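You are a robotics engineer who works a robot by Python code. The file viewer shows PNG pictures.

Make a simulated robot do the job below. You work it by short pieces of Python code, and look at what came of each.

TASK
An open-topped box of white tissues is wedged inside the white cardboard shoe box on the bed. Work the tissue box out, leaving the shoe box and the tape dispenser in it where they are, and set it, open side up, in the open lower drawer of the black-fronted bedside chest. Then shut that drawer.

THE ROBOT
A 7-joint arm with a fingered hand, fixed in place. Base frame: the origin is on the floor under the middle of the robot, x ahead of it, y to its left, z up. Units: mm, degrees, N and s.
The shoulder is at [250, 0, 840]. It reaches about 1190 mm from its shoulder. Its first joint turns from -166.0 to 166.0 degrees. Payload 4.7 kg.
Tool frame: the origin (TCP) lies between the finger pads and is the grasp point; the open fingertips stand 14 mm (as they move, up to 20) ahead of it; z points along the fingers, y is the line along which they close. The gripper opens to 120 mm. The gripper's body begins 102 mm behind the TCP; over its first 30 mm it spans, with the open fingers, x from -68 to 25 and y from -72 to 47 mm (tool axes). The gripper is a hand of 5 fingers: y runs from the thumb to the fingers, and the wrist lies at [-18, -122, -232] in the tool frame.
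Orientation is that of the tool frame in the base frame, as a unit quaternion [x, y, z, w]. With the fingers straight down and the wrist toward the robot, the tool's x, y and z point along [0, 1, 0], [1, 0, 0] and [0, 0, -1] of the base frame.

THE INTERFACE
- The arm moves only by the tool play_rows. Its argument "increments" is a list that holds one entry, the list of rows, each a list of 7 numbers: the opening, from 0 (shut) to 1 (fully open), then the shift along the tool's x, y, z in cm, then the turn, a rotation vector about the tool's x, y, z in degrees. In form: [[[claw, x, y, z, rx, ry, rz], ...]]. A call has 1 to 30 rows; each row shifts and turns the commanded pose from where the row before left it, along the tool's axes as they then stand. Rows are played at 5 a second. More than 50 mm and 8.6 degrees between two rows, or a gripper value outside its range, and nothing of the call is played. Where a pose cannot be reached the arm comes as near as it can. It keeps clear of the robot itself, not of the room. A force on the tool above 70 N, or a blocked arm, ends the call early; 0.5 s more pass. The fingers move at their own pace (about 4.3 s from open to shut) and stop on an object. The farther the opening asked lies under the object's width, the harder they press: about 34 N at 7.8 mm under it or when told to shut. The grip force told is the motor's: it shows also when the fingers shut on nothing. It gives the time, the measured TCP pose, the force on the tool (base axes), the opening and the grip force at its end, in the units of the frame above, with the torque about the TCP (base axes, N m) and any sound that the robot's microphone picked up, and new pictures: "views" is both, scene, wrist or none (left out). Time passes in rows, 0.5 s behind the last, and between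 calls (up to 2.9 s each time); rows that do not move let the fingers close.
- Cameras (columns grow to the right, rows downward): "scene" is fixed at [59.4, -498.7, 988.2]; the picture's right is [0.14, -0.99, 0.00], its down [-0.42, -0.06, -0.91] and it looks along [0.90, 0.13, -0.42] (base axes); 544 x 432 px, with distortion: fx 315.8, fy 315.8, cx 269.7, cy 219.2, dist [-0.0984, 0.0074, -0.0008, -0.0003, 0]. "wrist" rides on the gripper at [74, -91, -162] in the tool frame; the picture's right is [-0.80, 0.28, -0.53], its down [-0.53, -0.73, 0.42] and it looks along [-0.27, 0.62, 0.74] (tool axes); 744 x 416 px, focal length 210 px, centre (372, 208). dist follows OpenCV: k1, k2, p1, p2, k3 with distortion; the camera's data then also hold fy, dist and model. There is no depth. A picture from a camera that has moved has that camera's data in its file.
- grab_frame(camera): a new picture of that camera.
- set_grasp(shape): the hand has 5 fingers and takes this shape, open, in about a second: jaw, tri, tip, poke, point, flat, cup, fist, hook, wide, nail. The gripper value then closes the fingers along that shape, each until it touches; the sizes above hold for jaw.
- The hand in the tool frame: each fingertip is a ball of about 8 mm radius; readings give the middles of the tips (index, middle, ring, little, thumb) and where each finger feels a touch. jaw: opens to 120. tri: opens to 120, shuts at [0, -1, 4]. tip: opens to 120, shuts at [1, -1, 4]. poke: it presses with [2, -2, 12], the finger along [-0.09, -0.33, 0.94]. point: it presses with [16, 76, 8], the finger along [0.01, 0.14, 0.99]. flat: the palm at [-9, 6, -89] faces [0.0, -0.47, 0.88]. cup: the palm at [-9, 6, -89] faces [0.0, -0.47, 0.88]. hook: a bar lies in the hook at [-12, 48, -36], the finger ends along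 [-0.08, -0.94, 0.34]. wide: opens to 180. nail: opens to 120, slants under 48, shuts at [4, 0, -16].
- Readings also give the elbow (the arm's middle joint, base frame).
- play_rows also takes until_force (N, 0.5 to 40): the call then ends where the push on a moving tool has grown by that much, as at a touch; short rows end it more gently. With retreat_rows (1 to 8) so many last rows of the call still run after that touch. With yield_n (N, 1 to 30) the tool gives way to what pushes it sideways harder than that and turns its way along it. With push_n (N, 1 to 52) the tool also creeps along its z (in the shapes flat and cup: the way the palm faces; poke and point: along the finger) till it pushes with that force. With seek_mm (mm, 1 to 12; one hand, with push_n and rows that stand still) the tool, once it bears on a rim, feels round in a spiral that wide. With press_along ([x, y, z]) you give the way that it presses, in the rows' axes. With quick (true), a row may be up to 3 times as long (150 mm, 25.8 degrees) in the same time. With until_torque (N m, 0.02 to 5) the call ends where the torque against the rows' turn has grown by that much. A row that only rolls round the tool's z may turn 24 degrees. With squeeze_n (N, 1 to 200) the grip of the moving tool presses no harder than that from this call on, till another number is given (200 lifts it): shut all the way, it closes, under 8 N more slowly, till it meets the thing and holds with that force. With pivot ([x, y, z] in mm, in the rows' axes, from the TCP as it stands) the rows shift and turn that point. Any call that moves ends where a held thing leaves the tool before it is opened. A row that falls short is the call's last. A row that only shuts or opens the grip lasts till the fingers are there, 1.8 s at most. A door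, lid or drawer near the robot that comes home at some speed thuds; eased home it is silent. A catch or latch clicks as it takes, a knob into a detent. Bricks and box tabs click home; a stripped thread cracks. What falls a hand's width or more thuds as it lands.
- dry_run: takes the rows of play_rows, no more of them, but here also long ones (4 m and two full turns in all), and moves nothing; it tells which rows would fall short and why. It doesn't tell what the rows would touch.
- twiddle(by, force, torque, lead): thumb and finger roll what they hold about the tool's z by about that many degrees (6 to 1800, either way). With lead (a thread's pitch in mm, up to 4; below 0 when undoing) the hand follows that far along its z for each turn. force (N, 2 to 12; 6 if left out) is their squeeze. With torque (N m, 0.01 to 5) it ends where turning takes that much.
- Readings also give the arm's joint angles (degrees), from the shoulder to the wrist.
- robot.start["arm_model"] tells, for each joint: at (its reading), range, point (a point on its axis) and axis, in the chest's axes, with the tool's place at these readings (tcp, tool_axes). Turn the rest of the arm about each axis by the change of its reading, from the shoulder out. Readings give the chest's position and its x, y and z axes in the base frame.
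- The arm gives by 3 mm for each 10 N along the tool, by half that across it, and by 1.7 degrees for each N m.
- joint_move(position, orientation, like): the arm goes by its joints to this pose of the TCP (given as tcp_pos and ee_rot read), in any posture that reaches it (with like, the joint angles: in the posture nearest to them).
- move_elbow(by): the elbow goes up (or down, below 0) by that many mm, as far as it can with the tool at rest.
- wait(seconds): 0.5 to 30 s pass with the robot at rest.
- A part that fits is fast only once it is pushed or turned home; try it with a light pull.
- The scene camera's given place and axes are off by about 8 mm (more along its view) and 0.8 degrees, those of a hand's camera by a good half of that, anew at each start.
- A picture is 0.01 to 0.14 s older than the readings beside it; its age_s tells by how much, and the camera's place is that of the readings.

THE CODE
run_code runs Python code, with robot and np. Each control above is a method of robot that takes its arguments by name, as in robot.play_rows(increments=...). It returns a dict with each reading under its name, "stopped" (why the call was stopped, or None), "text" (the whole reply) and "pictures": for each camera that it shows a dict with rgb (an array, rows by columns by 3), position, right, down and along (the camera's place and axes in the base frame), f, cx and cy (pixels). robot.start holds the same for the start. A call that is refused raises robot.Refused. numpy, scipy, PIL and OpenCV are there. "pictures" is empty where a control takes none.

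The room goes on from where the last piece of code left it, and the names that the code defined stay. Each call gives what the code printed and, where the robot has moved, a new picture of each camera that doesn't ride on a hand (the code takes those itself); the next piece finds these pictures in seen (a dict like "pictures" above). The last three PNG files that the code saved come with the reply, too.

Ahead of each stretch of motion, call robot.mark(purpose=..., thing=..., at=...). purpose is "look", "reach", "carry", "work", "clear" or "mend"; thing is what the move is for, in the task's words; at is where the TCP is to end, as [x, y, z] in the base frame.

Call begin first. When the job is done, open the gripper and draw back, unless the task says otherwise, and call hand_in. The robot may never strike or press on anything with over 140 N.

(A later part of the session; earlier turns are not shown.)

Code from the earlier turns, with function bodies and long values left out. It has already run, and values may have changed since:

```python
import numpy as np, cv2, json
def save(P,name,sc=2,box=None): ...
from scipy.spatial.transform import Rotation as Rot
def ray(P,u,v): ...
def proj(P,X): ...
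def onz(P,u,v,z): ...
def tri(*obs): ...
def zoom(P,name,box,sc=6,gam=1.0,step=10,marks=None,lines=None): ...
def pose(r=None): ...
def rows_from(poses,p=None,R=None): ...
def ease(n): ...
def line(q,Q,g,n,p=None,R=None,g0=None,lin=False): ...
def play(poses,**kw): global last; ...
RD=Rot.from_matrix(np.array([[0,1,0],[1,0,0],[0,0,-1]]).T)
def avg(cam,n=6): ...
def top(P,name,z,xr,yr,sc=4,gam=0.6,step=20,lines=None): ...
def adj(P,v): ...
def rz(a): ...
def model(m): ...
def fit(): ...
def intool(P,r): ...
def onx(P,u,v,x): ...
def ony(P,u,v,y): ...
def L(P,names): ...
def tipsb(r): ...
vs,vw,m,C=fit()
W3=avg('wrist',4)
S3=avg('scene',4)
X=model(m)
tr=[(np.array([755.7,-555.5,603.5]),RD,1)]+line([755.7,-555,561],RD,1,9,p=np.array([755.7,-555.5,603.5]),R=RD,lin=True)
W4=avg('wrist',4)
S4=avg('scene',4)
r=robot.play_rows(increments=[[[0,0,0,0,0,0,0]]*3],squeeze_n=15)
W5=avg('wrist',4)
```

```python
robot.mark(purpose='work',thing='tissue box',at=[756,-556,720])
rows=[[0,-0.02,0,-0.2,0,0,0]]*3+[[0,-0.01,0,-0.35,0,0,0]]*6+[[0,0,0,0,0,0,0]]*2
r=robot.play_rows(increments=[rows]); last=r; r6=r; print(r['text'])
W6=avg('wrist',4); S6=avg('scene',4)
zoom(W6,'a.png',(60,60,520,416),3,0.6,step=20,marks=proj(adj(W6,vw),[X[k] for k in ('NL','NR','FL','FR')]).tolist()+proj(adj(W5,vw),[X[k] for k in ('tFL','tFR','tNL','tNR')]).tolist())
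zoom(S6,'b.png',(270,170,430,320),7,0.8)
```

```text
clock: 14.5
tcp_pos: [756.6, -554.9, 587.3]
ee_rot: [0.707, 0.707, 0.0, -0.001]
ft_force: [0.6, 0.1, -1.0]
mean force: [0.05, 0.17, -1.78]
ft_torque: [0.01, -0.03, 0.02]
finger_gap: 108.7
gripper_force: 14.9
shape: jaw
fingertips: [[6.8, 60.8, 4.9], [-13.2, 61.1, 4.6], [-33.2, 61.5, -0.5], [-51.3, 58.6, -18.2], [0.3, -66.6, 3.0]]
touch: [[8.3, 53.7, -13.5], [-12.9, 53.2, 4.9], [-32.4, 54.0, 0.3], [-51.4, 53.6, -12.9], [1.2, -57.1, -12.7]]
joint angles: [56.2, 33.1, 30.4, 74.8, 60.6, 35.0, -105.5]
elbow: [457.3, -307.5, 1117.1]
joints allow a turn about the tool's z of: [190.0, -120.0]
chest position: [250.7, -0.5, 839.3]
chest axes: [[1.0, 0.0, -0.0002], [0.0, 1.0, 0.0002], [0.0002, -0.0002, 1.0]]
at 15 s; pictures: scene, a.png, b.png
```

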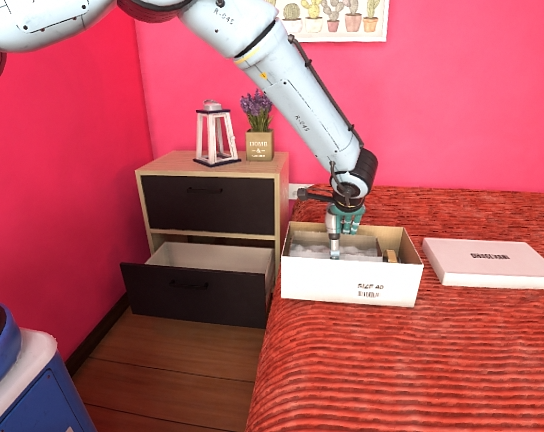

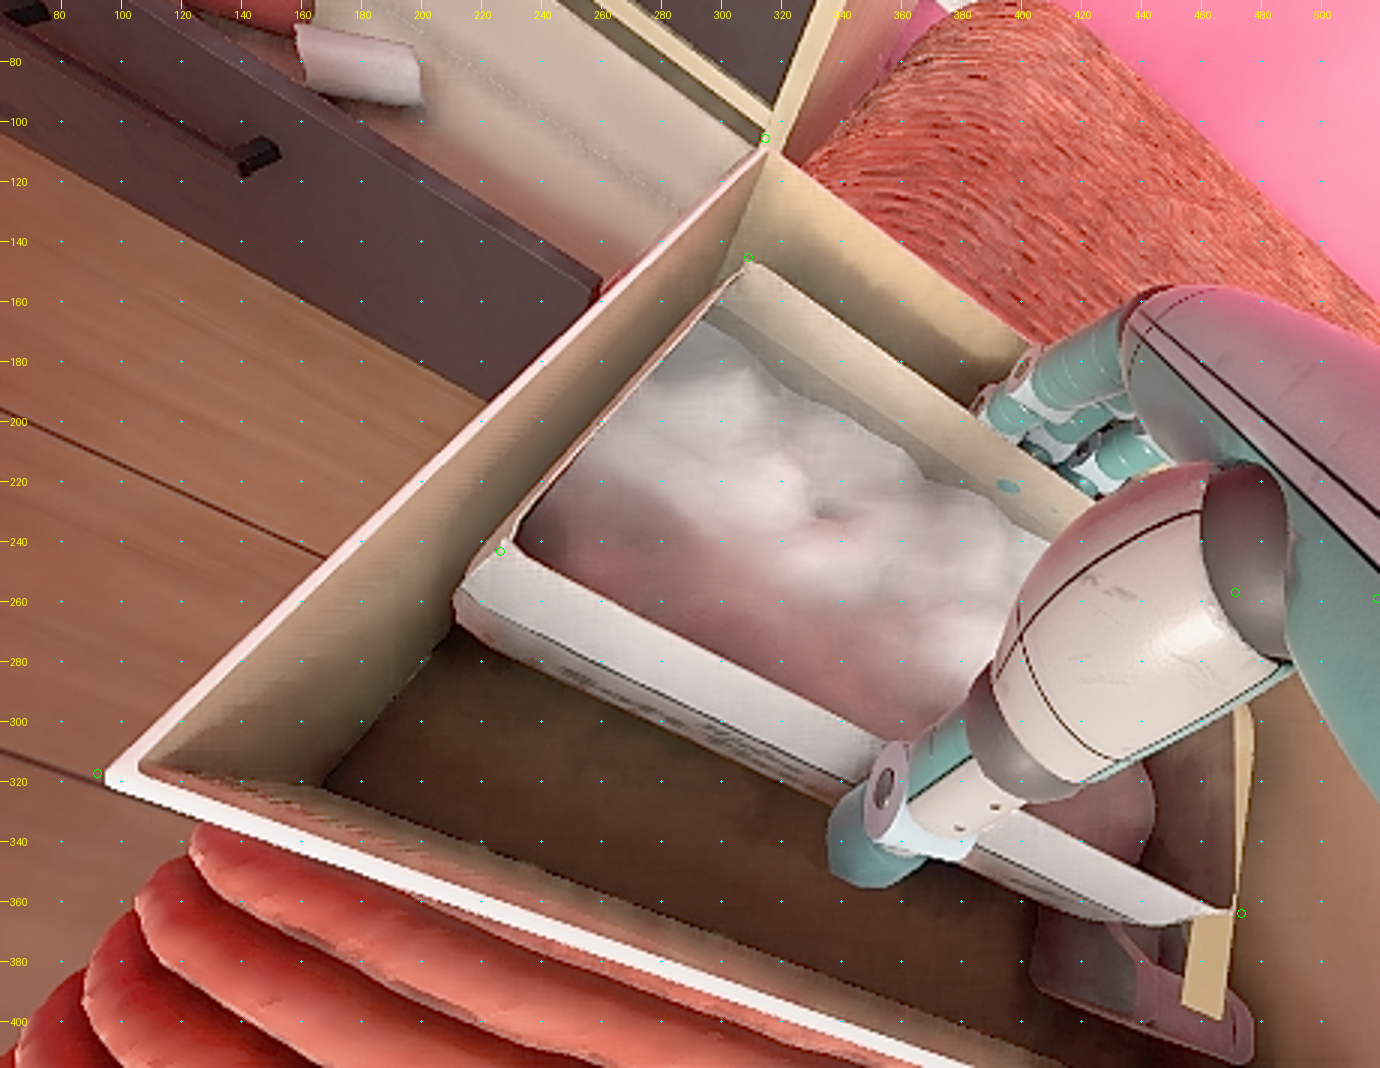

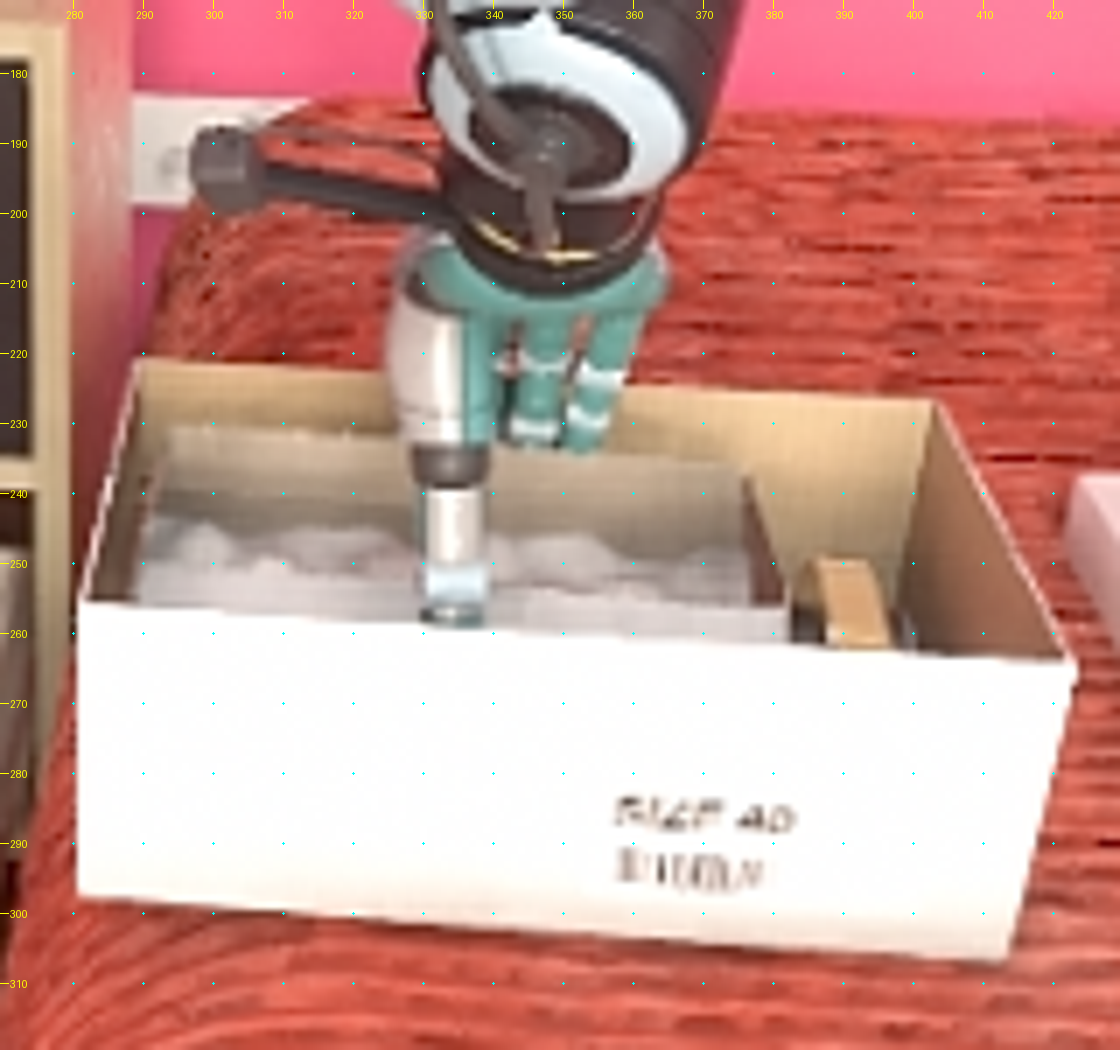

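```python
r=play(line([757,-558,705],RD,0,12)); r7=r
W7=avg('wrist',4); S7=avg('scene',4)
zoom(W7,'a.png',(60,60,520,416),3,0.6,step=20,marks=proj(adj(W7,vw),[X[k] for k in ('NL','NR','FL','FR')]).tolist()+proj(adj(W5,vw),[X[k] for k in ('tFL','tFR','tNL','tNR')]).tolist())
zoom(S7,'b.png',(270,170,430,320),7,0.8)
```

```text
clock: 17.3
tcp_pos: [756.5, -558.6, 706.1]
ee_rot: [0.707, 0.707, 0.0, -0.001]
ft_force: [0.6, 0.2, -1.2]
ft_torque: [-0.01, -0.02, -0.01]
finger_gap: 109.4
gripper_force: 15.0
shape: jaw
fingertips: [[7.6, 63.3, 5.3], [-13.2, 61.1, 4.6], [-31.9, 61.0, 1.0], [-51.3, 58.6, -18.2], [-0.2, -67.7, 3.4]]
touch: [[7.6, 54.7, -13.9], [-13.0, 55.3, 5.5], [-31.1, 55.6, 1.0], -, [1.2, -56.1, -13.1]]
joint angles: [56.3, 27.0, 24.6, 77.0, 50.3, 40.5, -92.6]
elbow: [430.5, -272.9, 1176.3]
joints allow a turn about the tool's z of: [40.0, -120.0]
chest position: [250.7, -0.5, 839.3]
chest axes: [[1.0, 0.0, -0.0001], [0.0, 1.0, 0.0002], [0.0001, -0.0002, 1.0]]
at 17 s; pictures: scene, a.png, b.png
```

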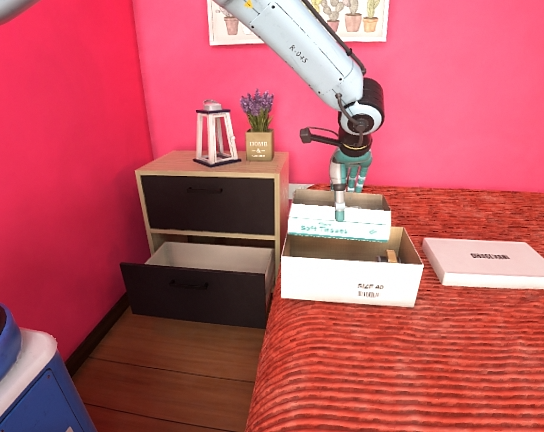

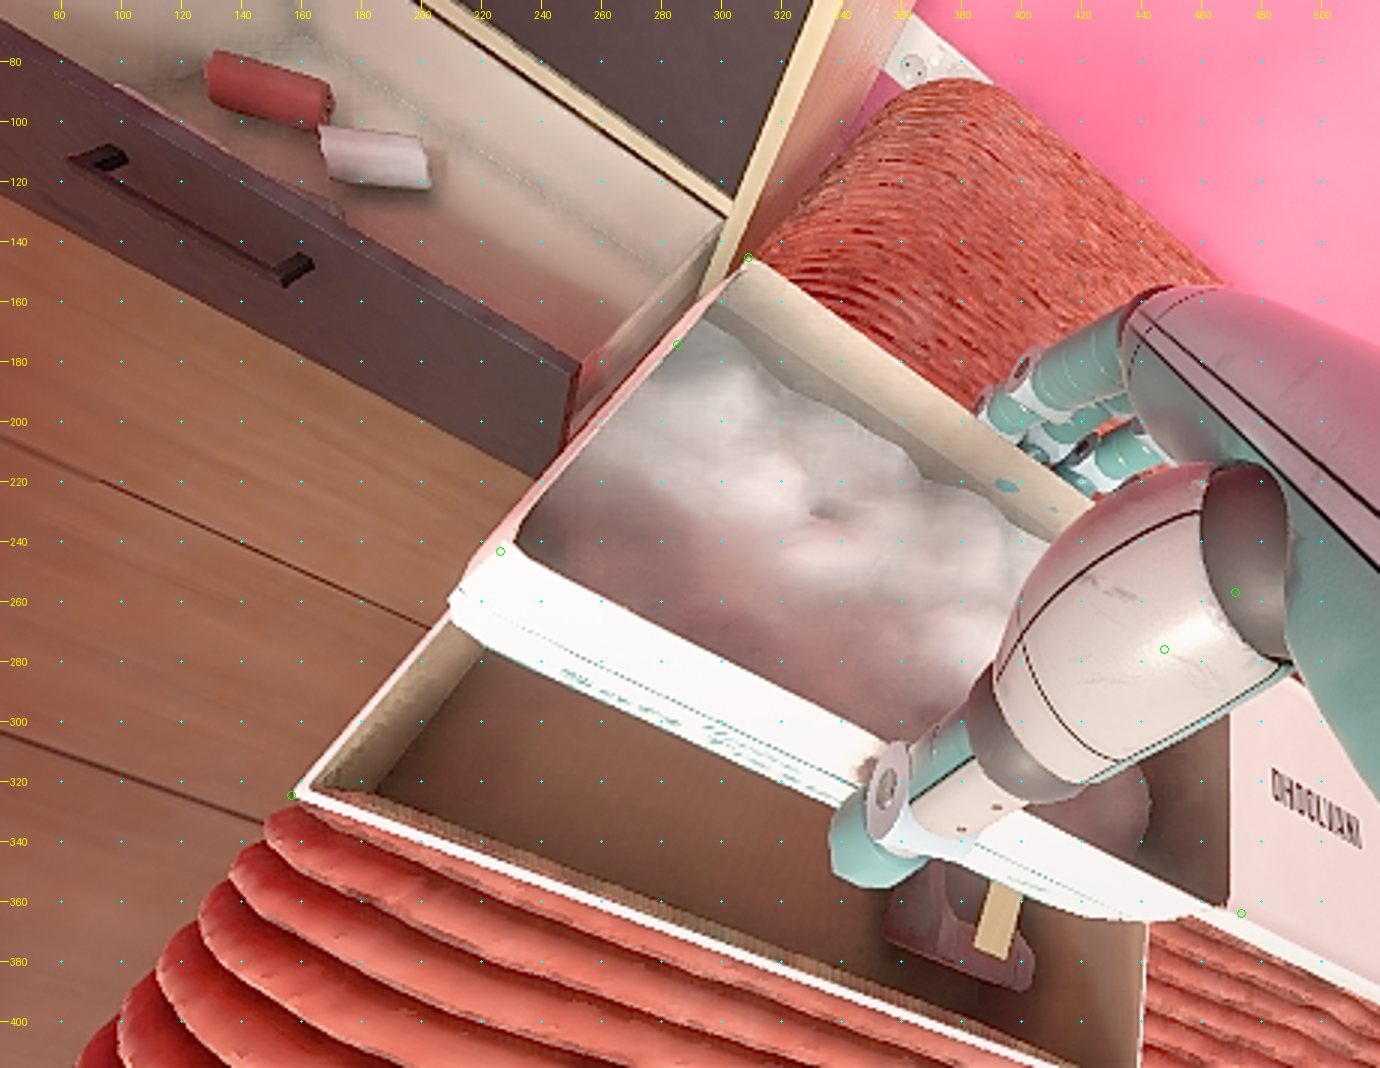

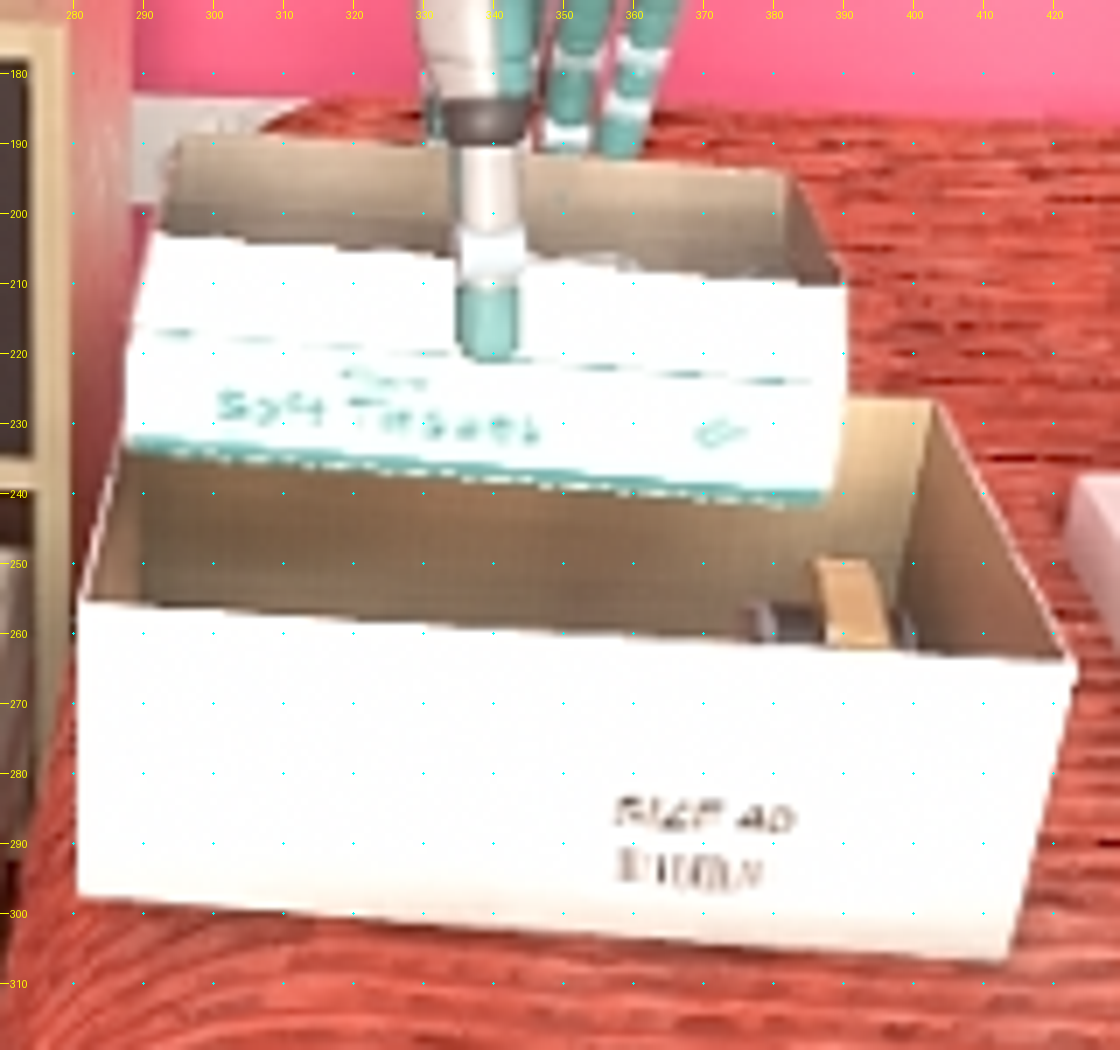

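```python
def bez(Ps,n,Q,g,R=None,g0=None):
    Ps=[np.array(p,float) for p in Ps]
    from math import comb
    k=len(Ps)-1; t=np.linspace(0,1,400)[:,None]
    B=sum(comb(k,i)*t**i*(1-t)**(k-i)*Ps[i] for i in range(k+1))
    s=np.r_[0,np.cumsum(np.linalg.norm(np.diff(B,axis=0),axis=1))]; s/=s[-1]
    if R is None: R=pose()[1]
    rv=(R.inv()*Q).as_rotvec()
    return [(np.array([np.interp(e,s,B[:,j]) for j in range(3)]),R*Rot.from_rotvec(rv*e),g if g0 is None else g0+(g-g0)*e) for e in ease(n)]
tr=bez([pose()[0],[850,-380,725],[1055,-176,700],[1075,-176,470]],26,RD,0)
print(np.array([t[0] for t in tr]).round(0)[::2])
d=robot.dry_run(increments=[rows_from(tr)]); print(d['text'])
if 'every row is in reach' in d['text']:
    robot.mark(purpose='carry',thing='tissue box',at=[1100,-176,186])
    r=play(tr); r8=r
    W8=avg('wrist',4); S8=avg('scene',4)
    zoom(W8,'a.png',(0,0,744,416),2,0.55,step=40,marks=proj(adj(W5,vw),[X[k] for k in ('tFL','tFR','tNL','tNR')]).tolist()+proj(adj(W8,vw),[X[k] for k in ('dr_TR','up_BR','up_TR','bk_BL','bk_BR','ch_TR')]).tolist())
    zoom(S8,'b.png',(100,100,330,340),5,0.7)
    top(adj(W8,vw),'c.png',135,(900,1350),(-400,260),2.1,gam=0.5)
```

```text
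[[ 758. -557.  706.]
 [ 766. -541.  708.]
 [ 784. -511.  710.]
 [ 810. -469.  711.]
 [ 846. -419.  709.]
 [ 889. -364.  701.]
 [ 936. -309.  685.]
 [ 982. -258.  657.]
 [1022. -218.  617.]
 [1051. -192.  569.]
 [1066. -180.  524.]
 [1073. -177.  490.]
 [1075. -176.  472.]]
every row is in reach
fingertips at the last pose, as now bent (base frame): [[1137.0, -167.0, 465.0], [1135.0, -187.0, 465.0], [1135.0, -206.0, 469.0], [1132.0, -225.0, 488.0], [1007.0, -176.0, 467.0]]
clock: 22.7
tcp_pos: [1073.0, -174.6, 469.4]
ee_rot: [0.707, 0.707, -0.001, -0.002]
ft_force: [0.1, 0.6, -1.9]
ft_torque: [-0.02, -0.03, 0.01]
finger_gap: 109.4
gripper_force: 15.0
shape: jaw
fingertips: [[7.6, 63.3, 5.3], [-13.2, 60.1, 4.7], [-33.1, 61.1, 0.3], [-50.2, 56.2, -16.8], [0.3, -67.7, 2.8]]
touch: [[7.7, 54.6, -12.5], [-13.7, 54.4, 5.7], [-31.9, 54.4, 1.3], [-50.1, 53.6, -10.7], [0.6, -56.2, -13.2]]
joint angles: [15.3, 44.3, 37.5, 58.4, 67.0, 9.9, -79.0]
elbow: [654.4, -109.2, 1003.6]
joints allow a turn about the tool's z of: [140.0, -100.0]
chest position: [250.8, -0.4, 839.3]
chest axes: [[1.0, 0.0, -0.0002], [0.0, 1.0, 0.0001], [0.0002, -0.0001, 1.0]]
at 23 s; pictures: scene, a.png, b.png, c.png
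```

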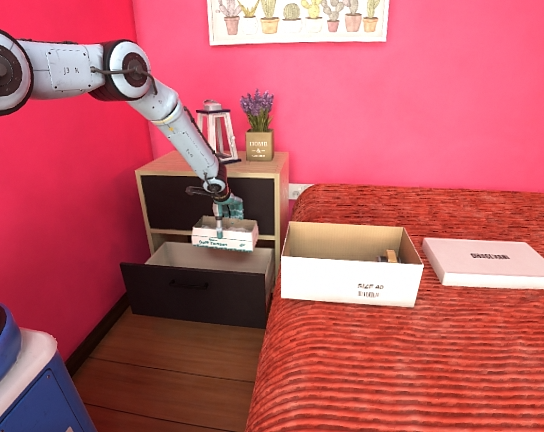

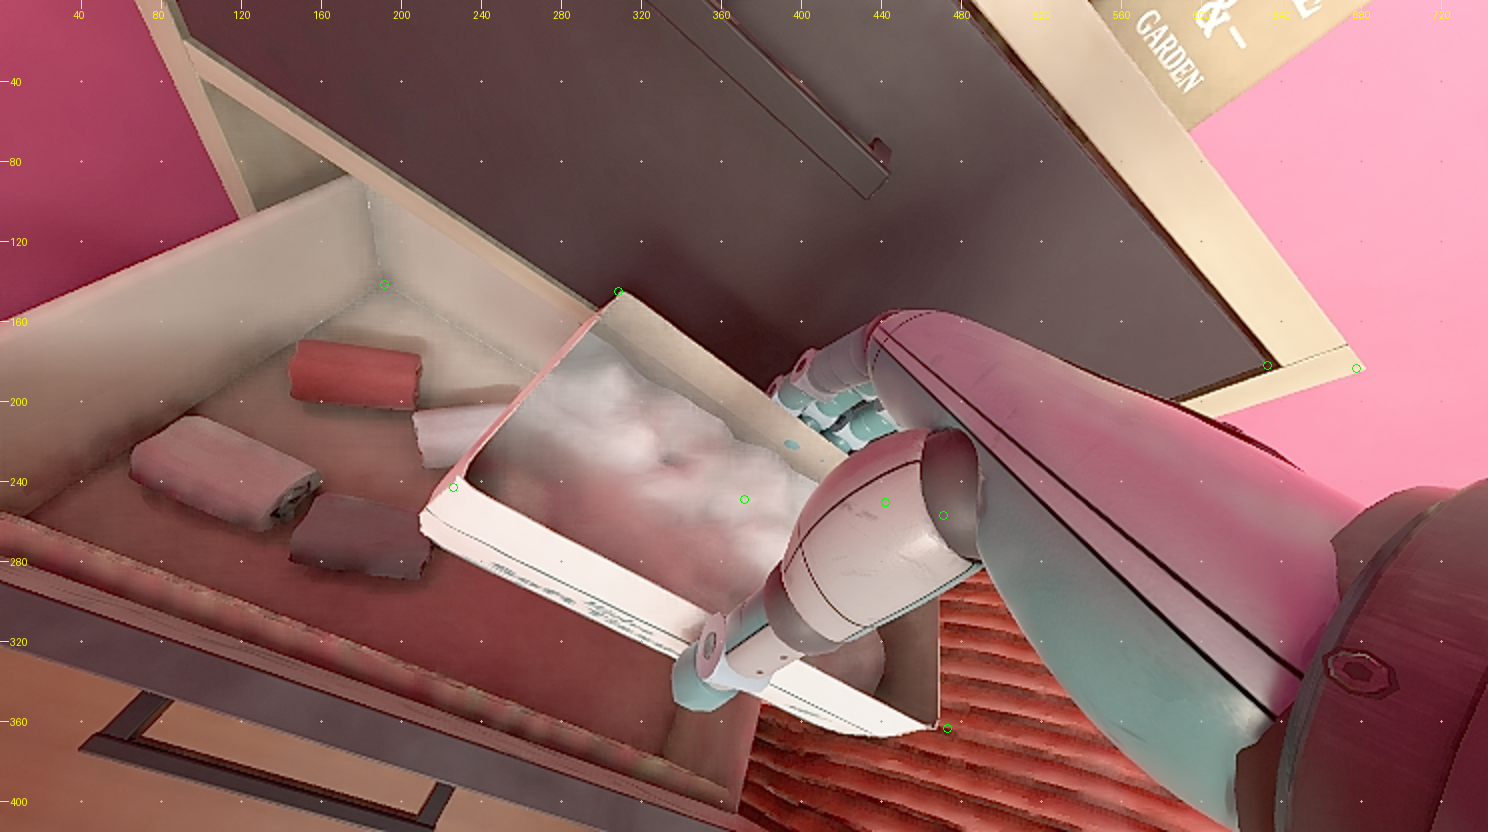

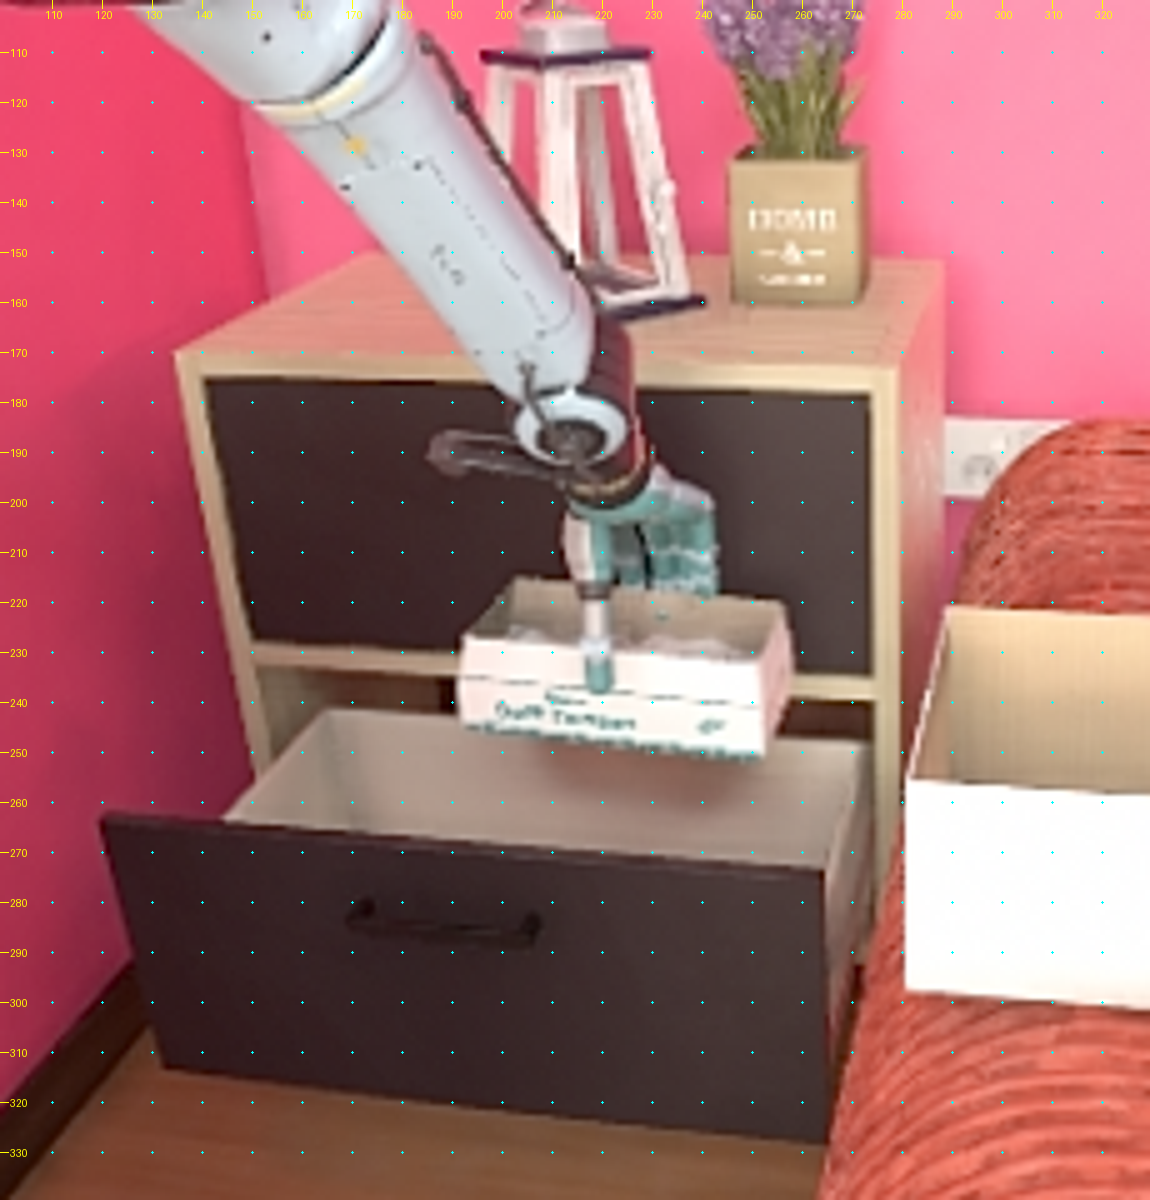

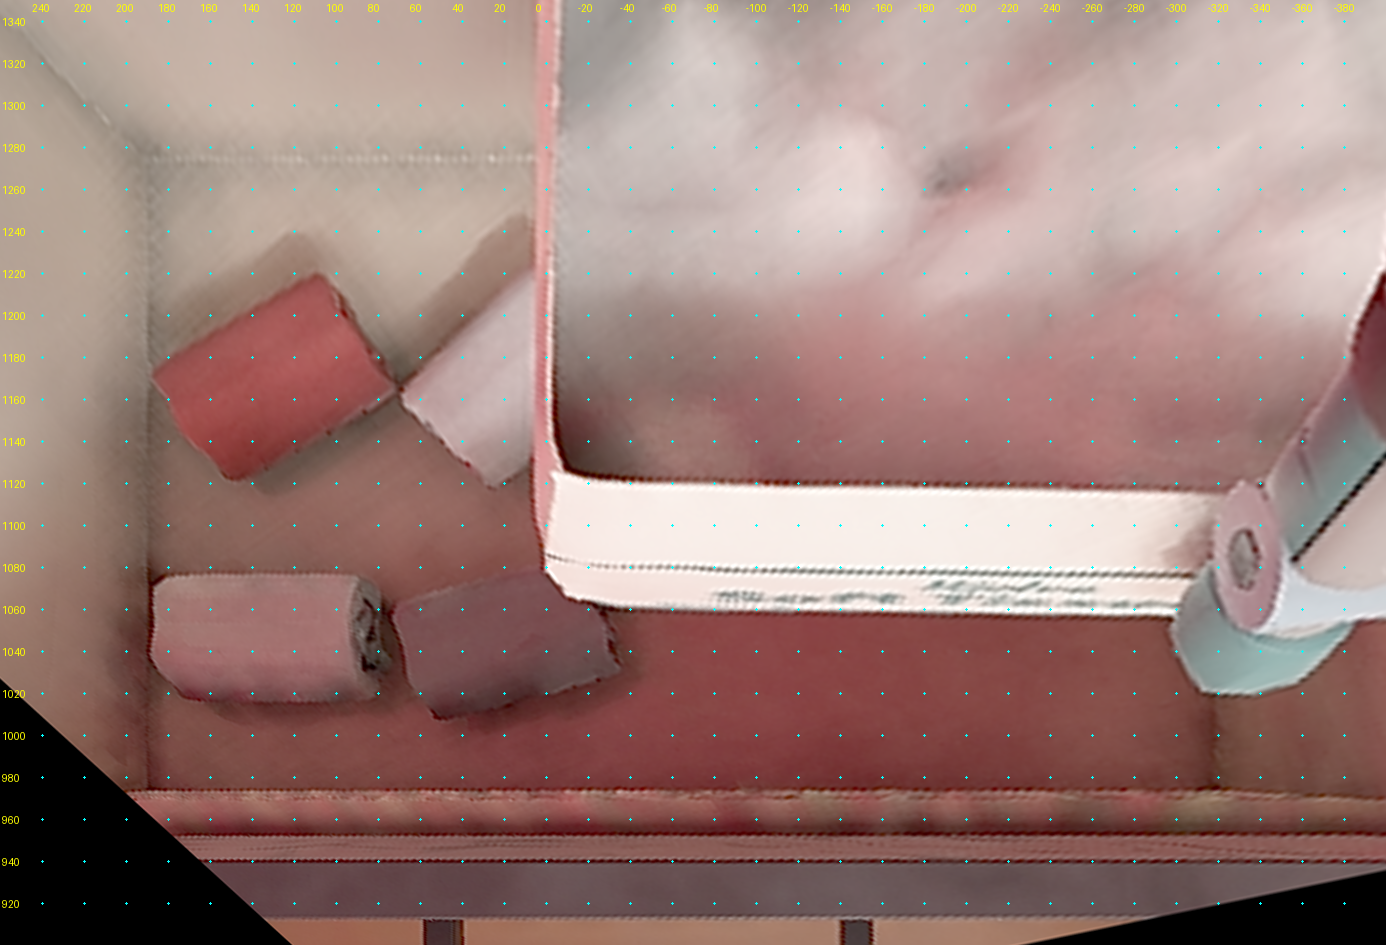

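```python
tr=bez([pose()[0],[1080,-178,370],[1095,-178,280],[1122,-178,225]],18,RD,0)
print(np.array([t[0] for t in tr]).round(0)[::2])
d=robot.dry_run(increments=[rows_from(tr+[([1126,-178,180],RD,0)])]); print(d['text'])
if 'every row is in reach' in d['text']:
    r=play(tr); r9=r
    W9=avg('wrist',4); S9=avg('scene',4)
    zoom(W9,'a.png',(0,0,744,416),2,0.55,step=40,marks=proj(adj(W5,vw),[X[k] for k in ('tFL','tFR','tNL','tNR')]).tolist()+proj(adj(W9,vw),[X[k] for k in ('up_BR','up_BL','bk_BL','bk_BR','bk_TL')]).tolist())
    zoom(S9,'b.png',(100,140,330,340),5,0.7)
    top(adj(W9,vw),'c.png',150,(900,1350),(-400,260),2.1,gam=0.5)
```

```text
[[1073. -175.  468.]
 [1074. -175.  453.]
 [1077. -176.  425.]
 [1081. -177.  387.]
 [1087. -177.  345.]
 [1096. -178.  303.]
 [1106. -178.  267.]
 [1115. -178.  240.]
 [1121. -178.  227.]]
every row is in reach
fingertips at the last pose, as now bent (base frame): [[1190.0, -170.0, 176.0], [1188.0, -191.0, 176.0], [1188.0, -210.0, 180.0], [1183.0, -228.0, 198.0], [1060.0, -178.0, 178.0]]
clock: 26.9
tcp_pos: [1123.5, -178.2, 225.2]
ee_rot: [0.707, 0.707, 0.003, 0.001]
ft_force: [1.0, 0.0, -1.8]
ft_torque: [0.01, 0.01, 0.01]
finger_gap: 112.8
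gripper_force: 15.3
shape: jaw
fingertips: [[7.4, 63.3, 5.5], [-13.5, 61.8, 6.3], [-31.7, 60.9, 0.8], [-52.1, 56.7, -15.8], [-0.7, -68.0, 2.7]]
touch: [[8.5, 55.4, -10.8], [-12.5, 55.0, 5.6], [-32.0, 55.1, 1.1], [-52.0, 55.1, -9.4], [0.7, -55.8, -12.4]]
joint angles: [14.7, 82.7, 24.0, 33.2, 67.3, 9.7, -78.7]
elbow: [696.2, -116.1, 759.8]
joints allow a turn about the tool's z of: [80.0, -40.0]
chest position: [250.8, -0.4, 839.3]
chest axes: [[1.0, 0.0, -0.0002], [0.0, 1.0, 0.0001], [0.0002, -0.0001, 1.0]]
at 27 s; pictures: scene, a.png, b.png, c.png
```

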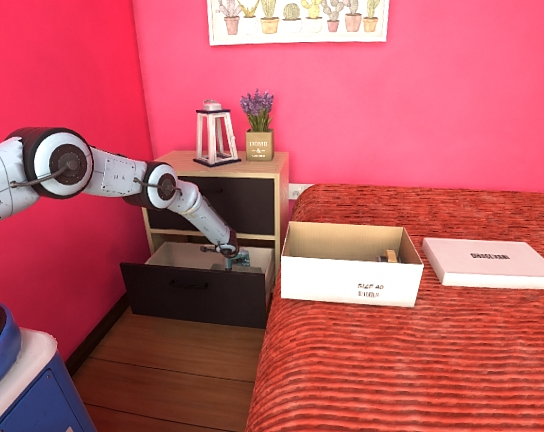

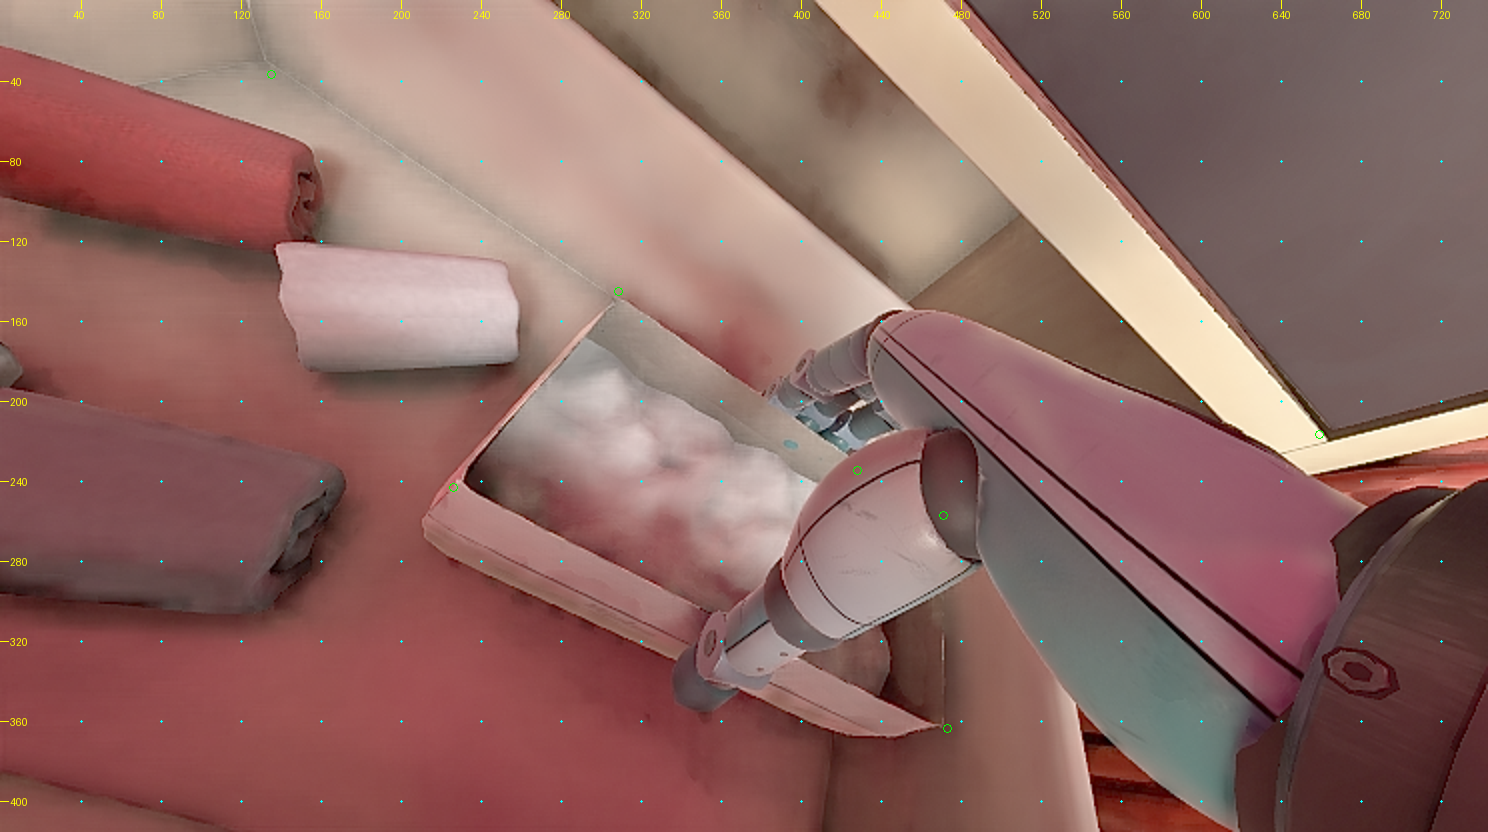

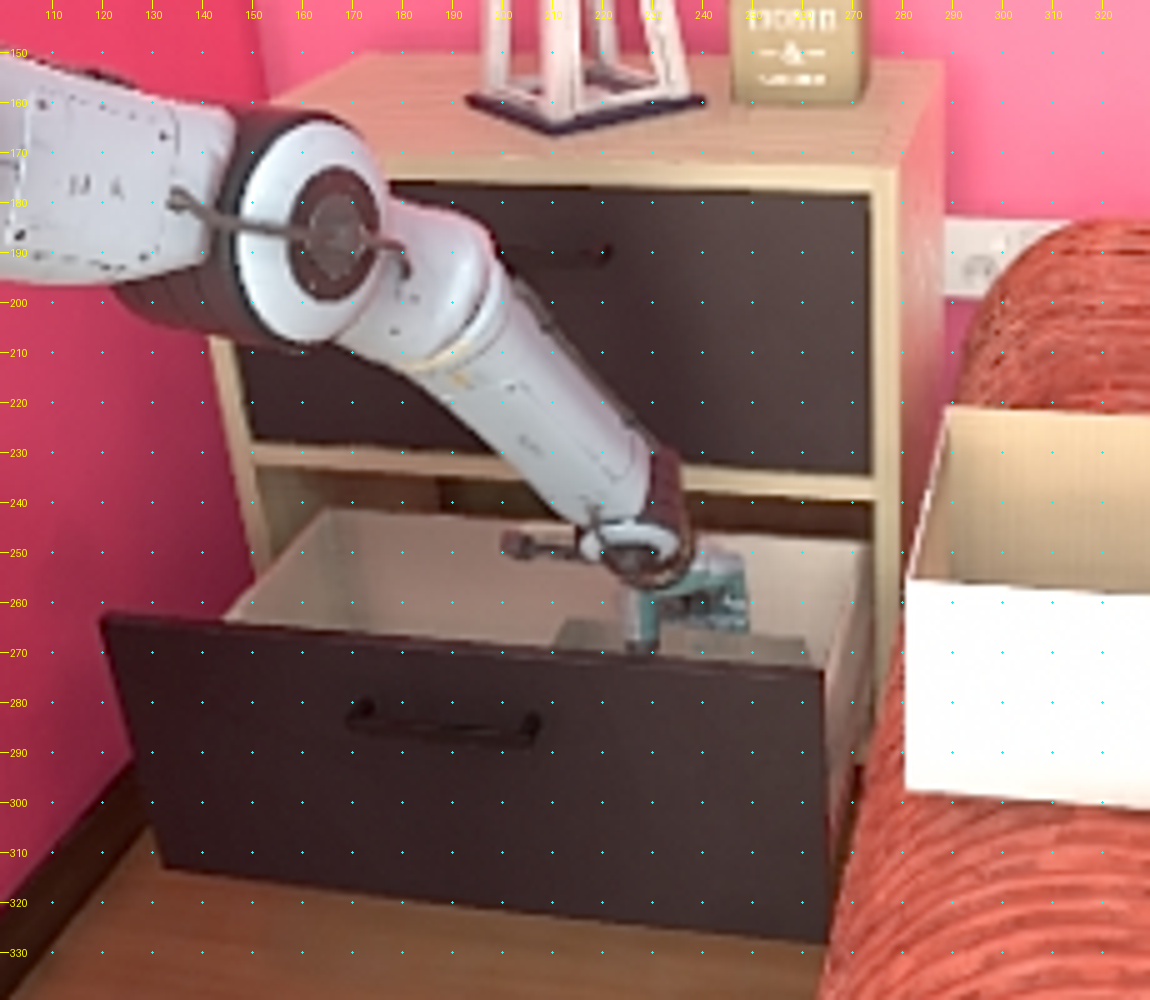

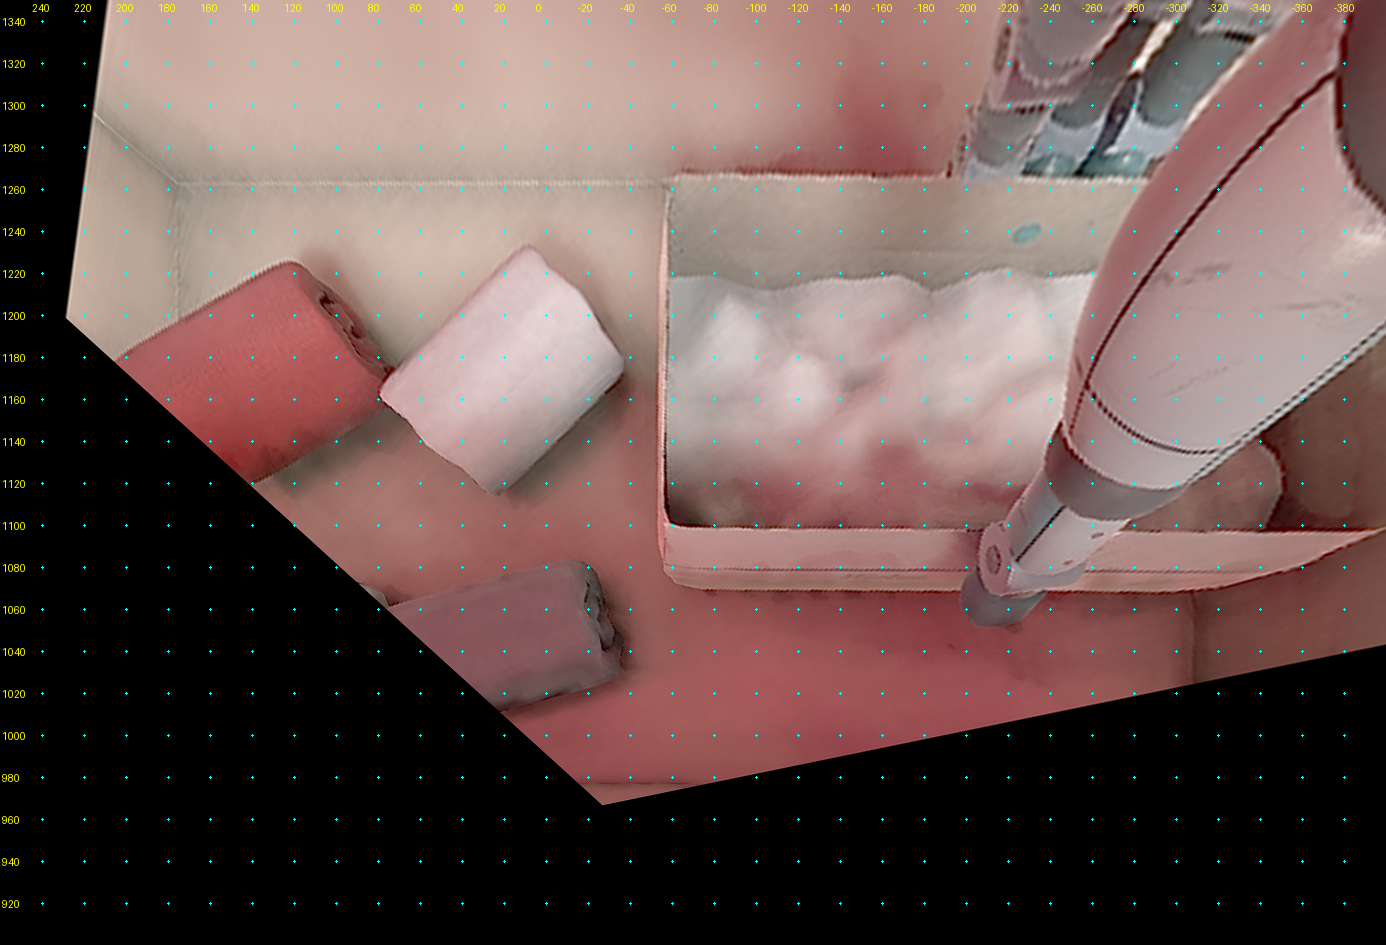

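```python
robot.mark(purpose='carry',thing='tissue box',at=[1124,-175,201])
p=pose()[0]
tr=line([1124,-175.5,211],RD,0,4,lin=True)+line([1124,-175.5,191],RD,0,10,p=np.array([1124,-175.5,211.]),R=RD,lin=True)
r=play(tr,until_force=3.5); r10=r
W10=avg('wrist',4)
zoom(W10,'a.png',(0,0,744,416),2,0.55,step=40,marks=proj(adj(W5,vw),[X[k] for k in ('tFL','tFR','tNL','tNR')]).tolist())
```

```text
clock: 30.1
tcp_pos: [1123.8, -174.0, 199.3]
ee_rot: [0.706, 0.708, -0.002, 0.001]
ft_force: [1.2, 0.1, -0.4]
ft_torque: [-0.13, -0.13, 0.03]
finger_gap: 109.3
gripper_force: 14.4
shape: jaw
fingertips: [[7.3, 61.4, 3.8], [-13.5, 61.8, 6.3], [-31.7, 60.9, 0.8], [-52.8, 55.0, -14.9], [0.1, -66.2, 3.5]]
touch: [[8.3, 55.2, -4.3], [-12.4, 55.1, 5.9], [-32.3, 54.8, 1.4], [-52.5, 55.0, -10.8], [2.0, -55.6, -12.4]]
joint angles: [14.4, 89.3, 16.6, 34.2, 66.0, 9.3, -77.5]
elbow: [698.7, -116.5, 739.0]
joints allow a turn about the tool's z of: [70.0, -30.0]
chest position: [250.7, -0.4, 839.3]
chest axes: [[1.0, 0.0, -0.0002], [0.0, 1.0, 0.0], [0.0002, 0.0, 1.0]]
stopped in row 13: the force on the tool changed by as much as was asked; the commanded pose now lies on the row's line, as far along as the tool got
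at 30 s; pictures: scene, a.png
```

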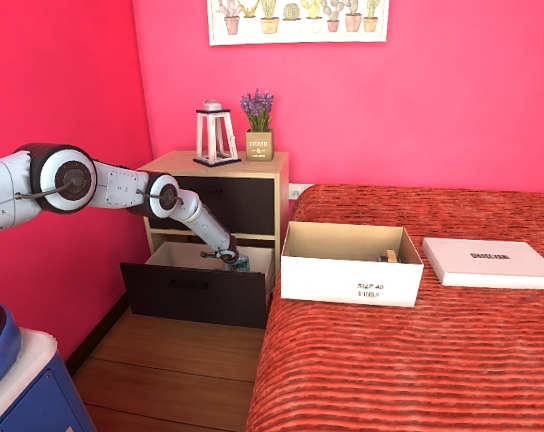

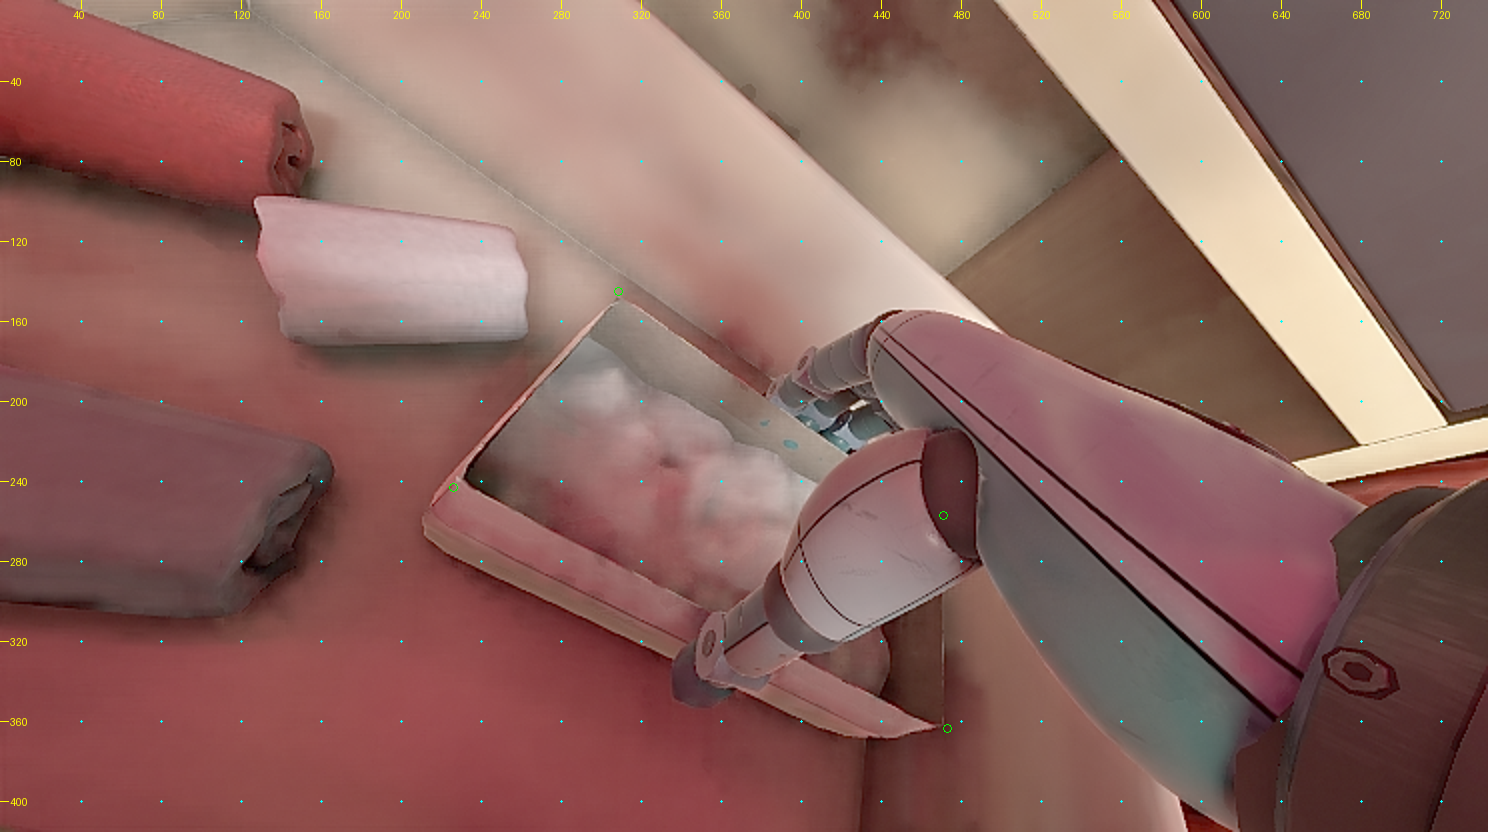

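```python
robot.mark(purpose='clear',thing='tissue box',at=[1120,-175,250])
rows=[[1,0,0,0.05,0,0,0]]*2+[[1,0,0,0,0,0,0]]*2+[[1,0,0,-0.3,0,0,0],[1,0,0,-0.5,0,0,0],[1,0,0,-0.7,0,0,0],[1,0,0,-0.9,0,0,0],[1,0,-0.1,-1.0,0,0,0],[1,0,-0.15,-1.0,0,0,0],[1,0,-0.15,-0.8,0,0,0]]
r=robot.play_rows(increments=[rows]); last=r; r11=r; print(r['text'])
W11=avg('wrist',4); S11=avg('scene',4)
zoom(W11,'a.png',(0,0,744,416),2,0.55,step=40)
top(adj(W11,vw),'c.png',215,(950,1350),(-400,100),2.6,gam=0.5)
```

```text
clock: 35.7
tcp_pos: [1120.2, -175.8, 248.1]
ee_rot: [0.706, 0.708, -0.002, 0.002]
ft_force: [0.0, 0.6, -1.6]
ft_torque: [0.02, -0.01, 0.03]
finger_gap: 108.6
gripper_force: 0.0
shape: jaw
fingertips: [[7.5, 60.8, 6.2], [-13.3, 66.5, 5.8], [-33.4, 66.3, 1.1], [-52.4, 58.3, -17.8], [1.2, -67.8, 2.2]]
touch: [[7.6, 54.2, -7.8], -, -, -, [0.7, -57.7, -9.2]]
joint angles: [14.5, 78.2, 26.3, 36.0, 68.6, 9.2, -80.2]
elbow: [697.8, -116.3, 786.7]
joints allow a turn about the tool's z of: [80.0, -50.0]
chest position: [250.8, -0.4, 839.3]
chest axes: [[1.0, 0.0, -0.0002], [0.0, 1.0, 0.0001], [0.0002, -0.0001, 1.0]]
at 38 s; pictures: scene, a.png, c.png
```

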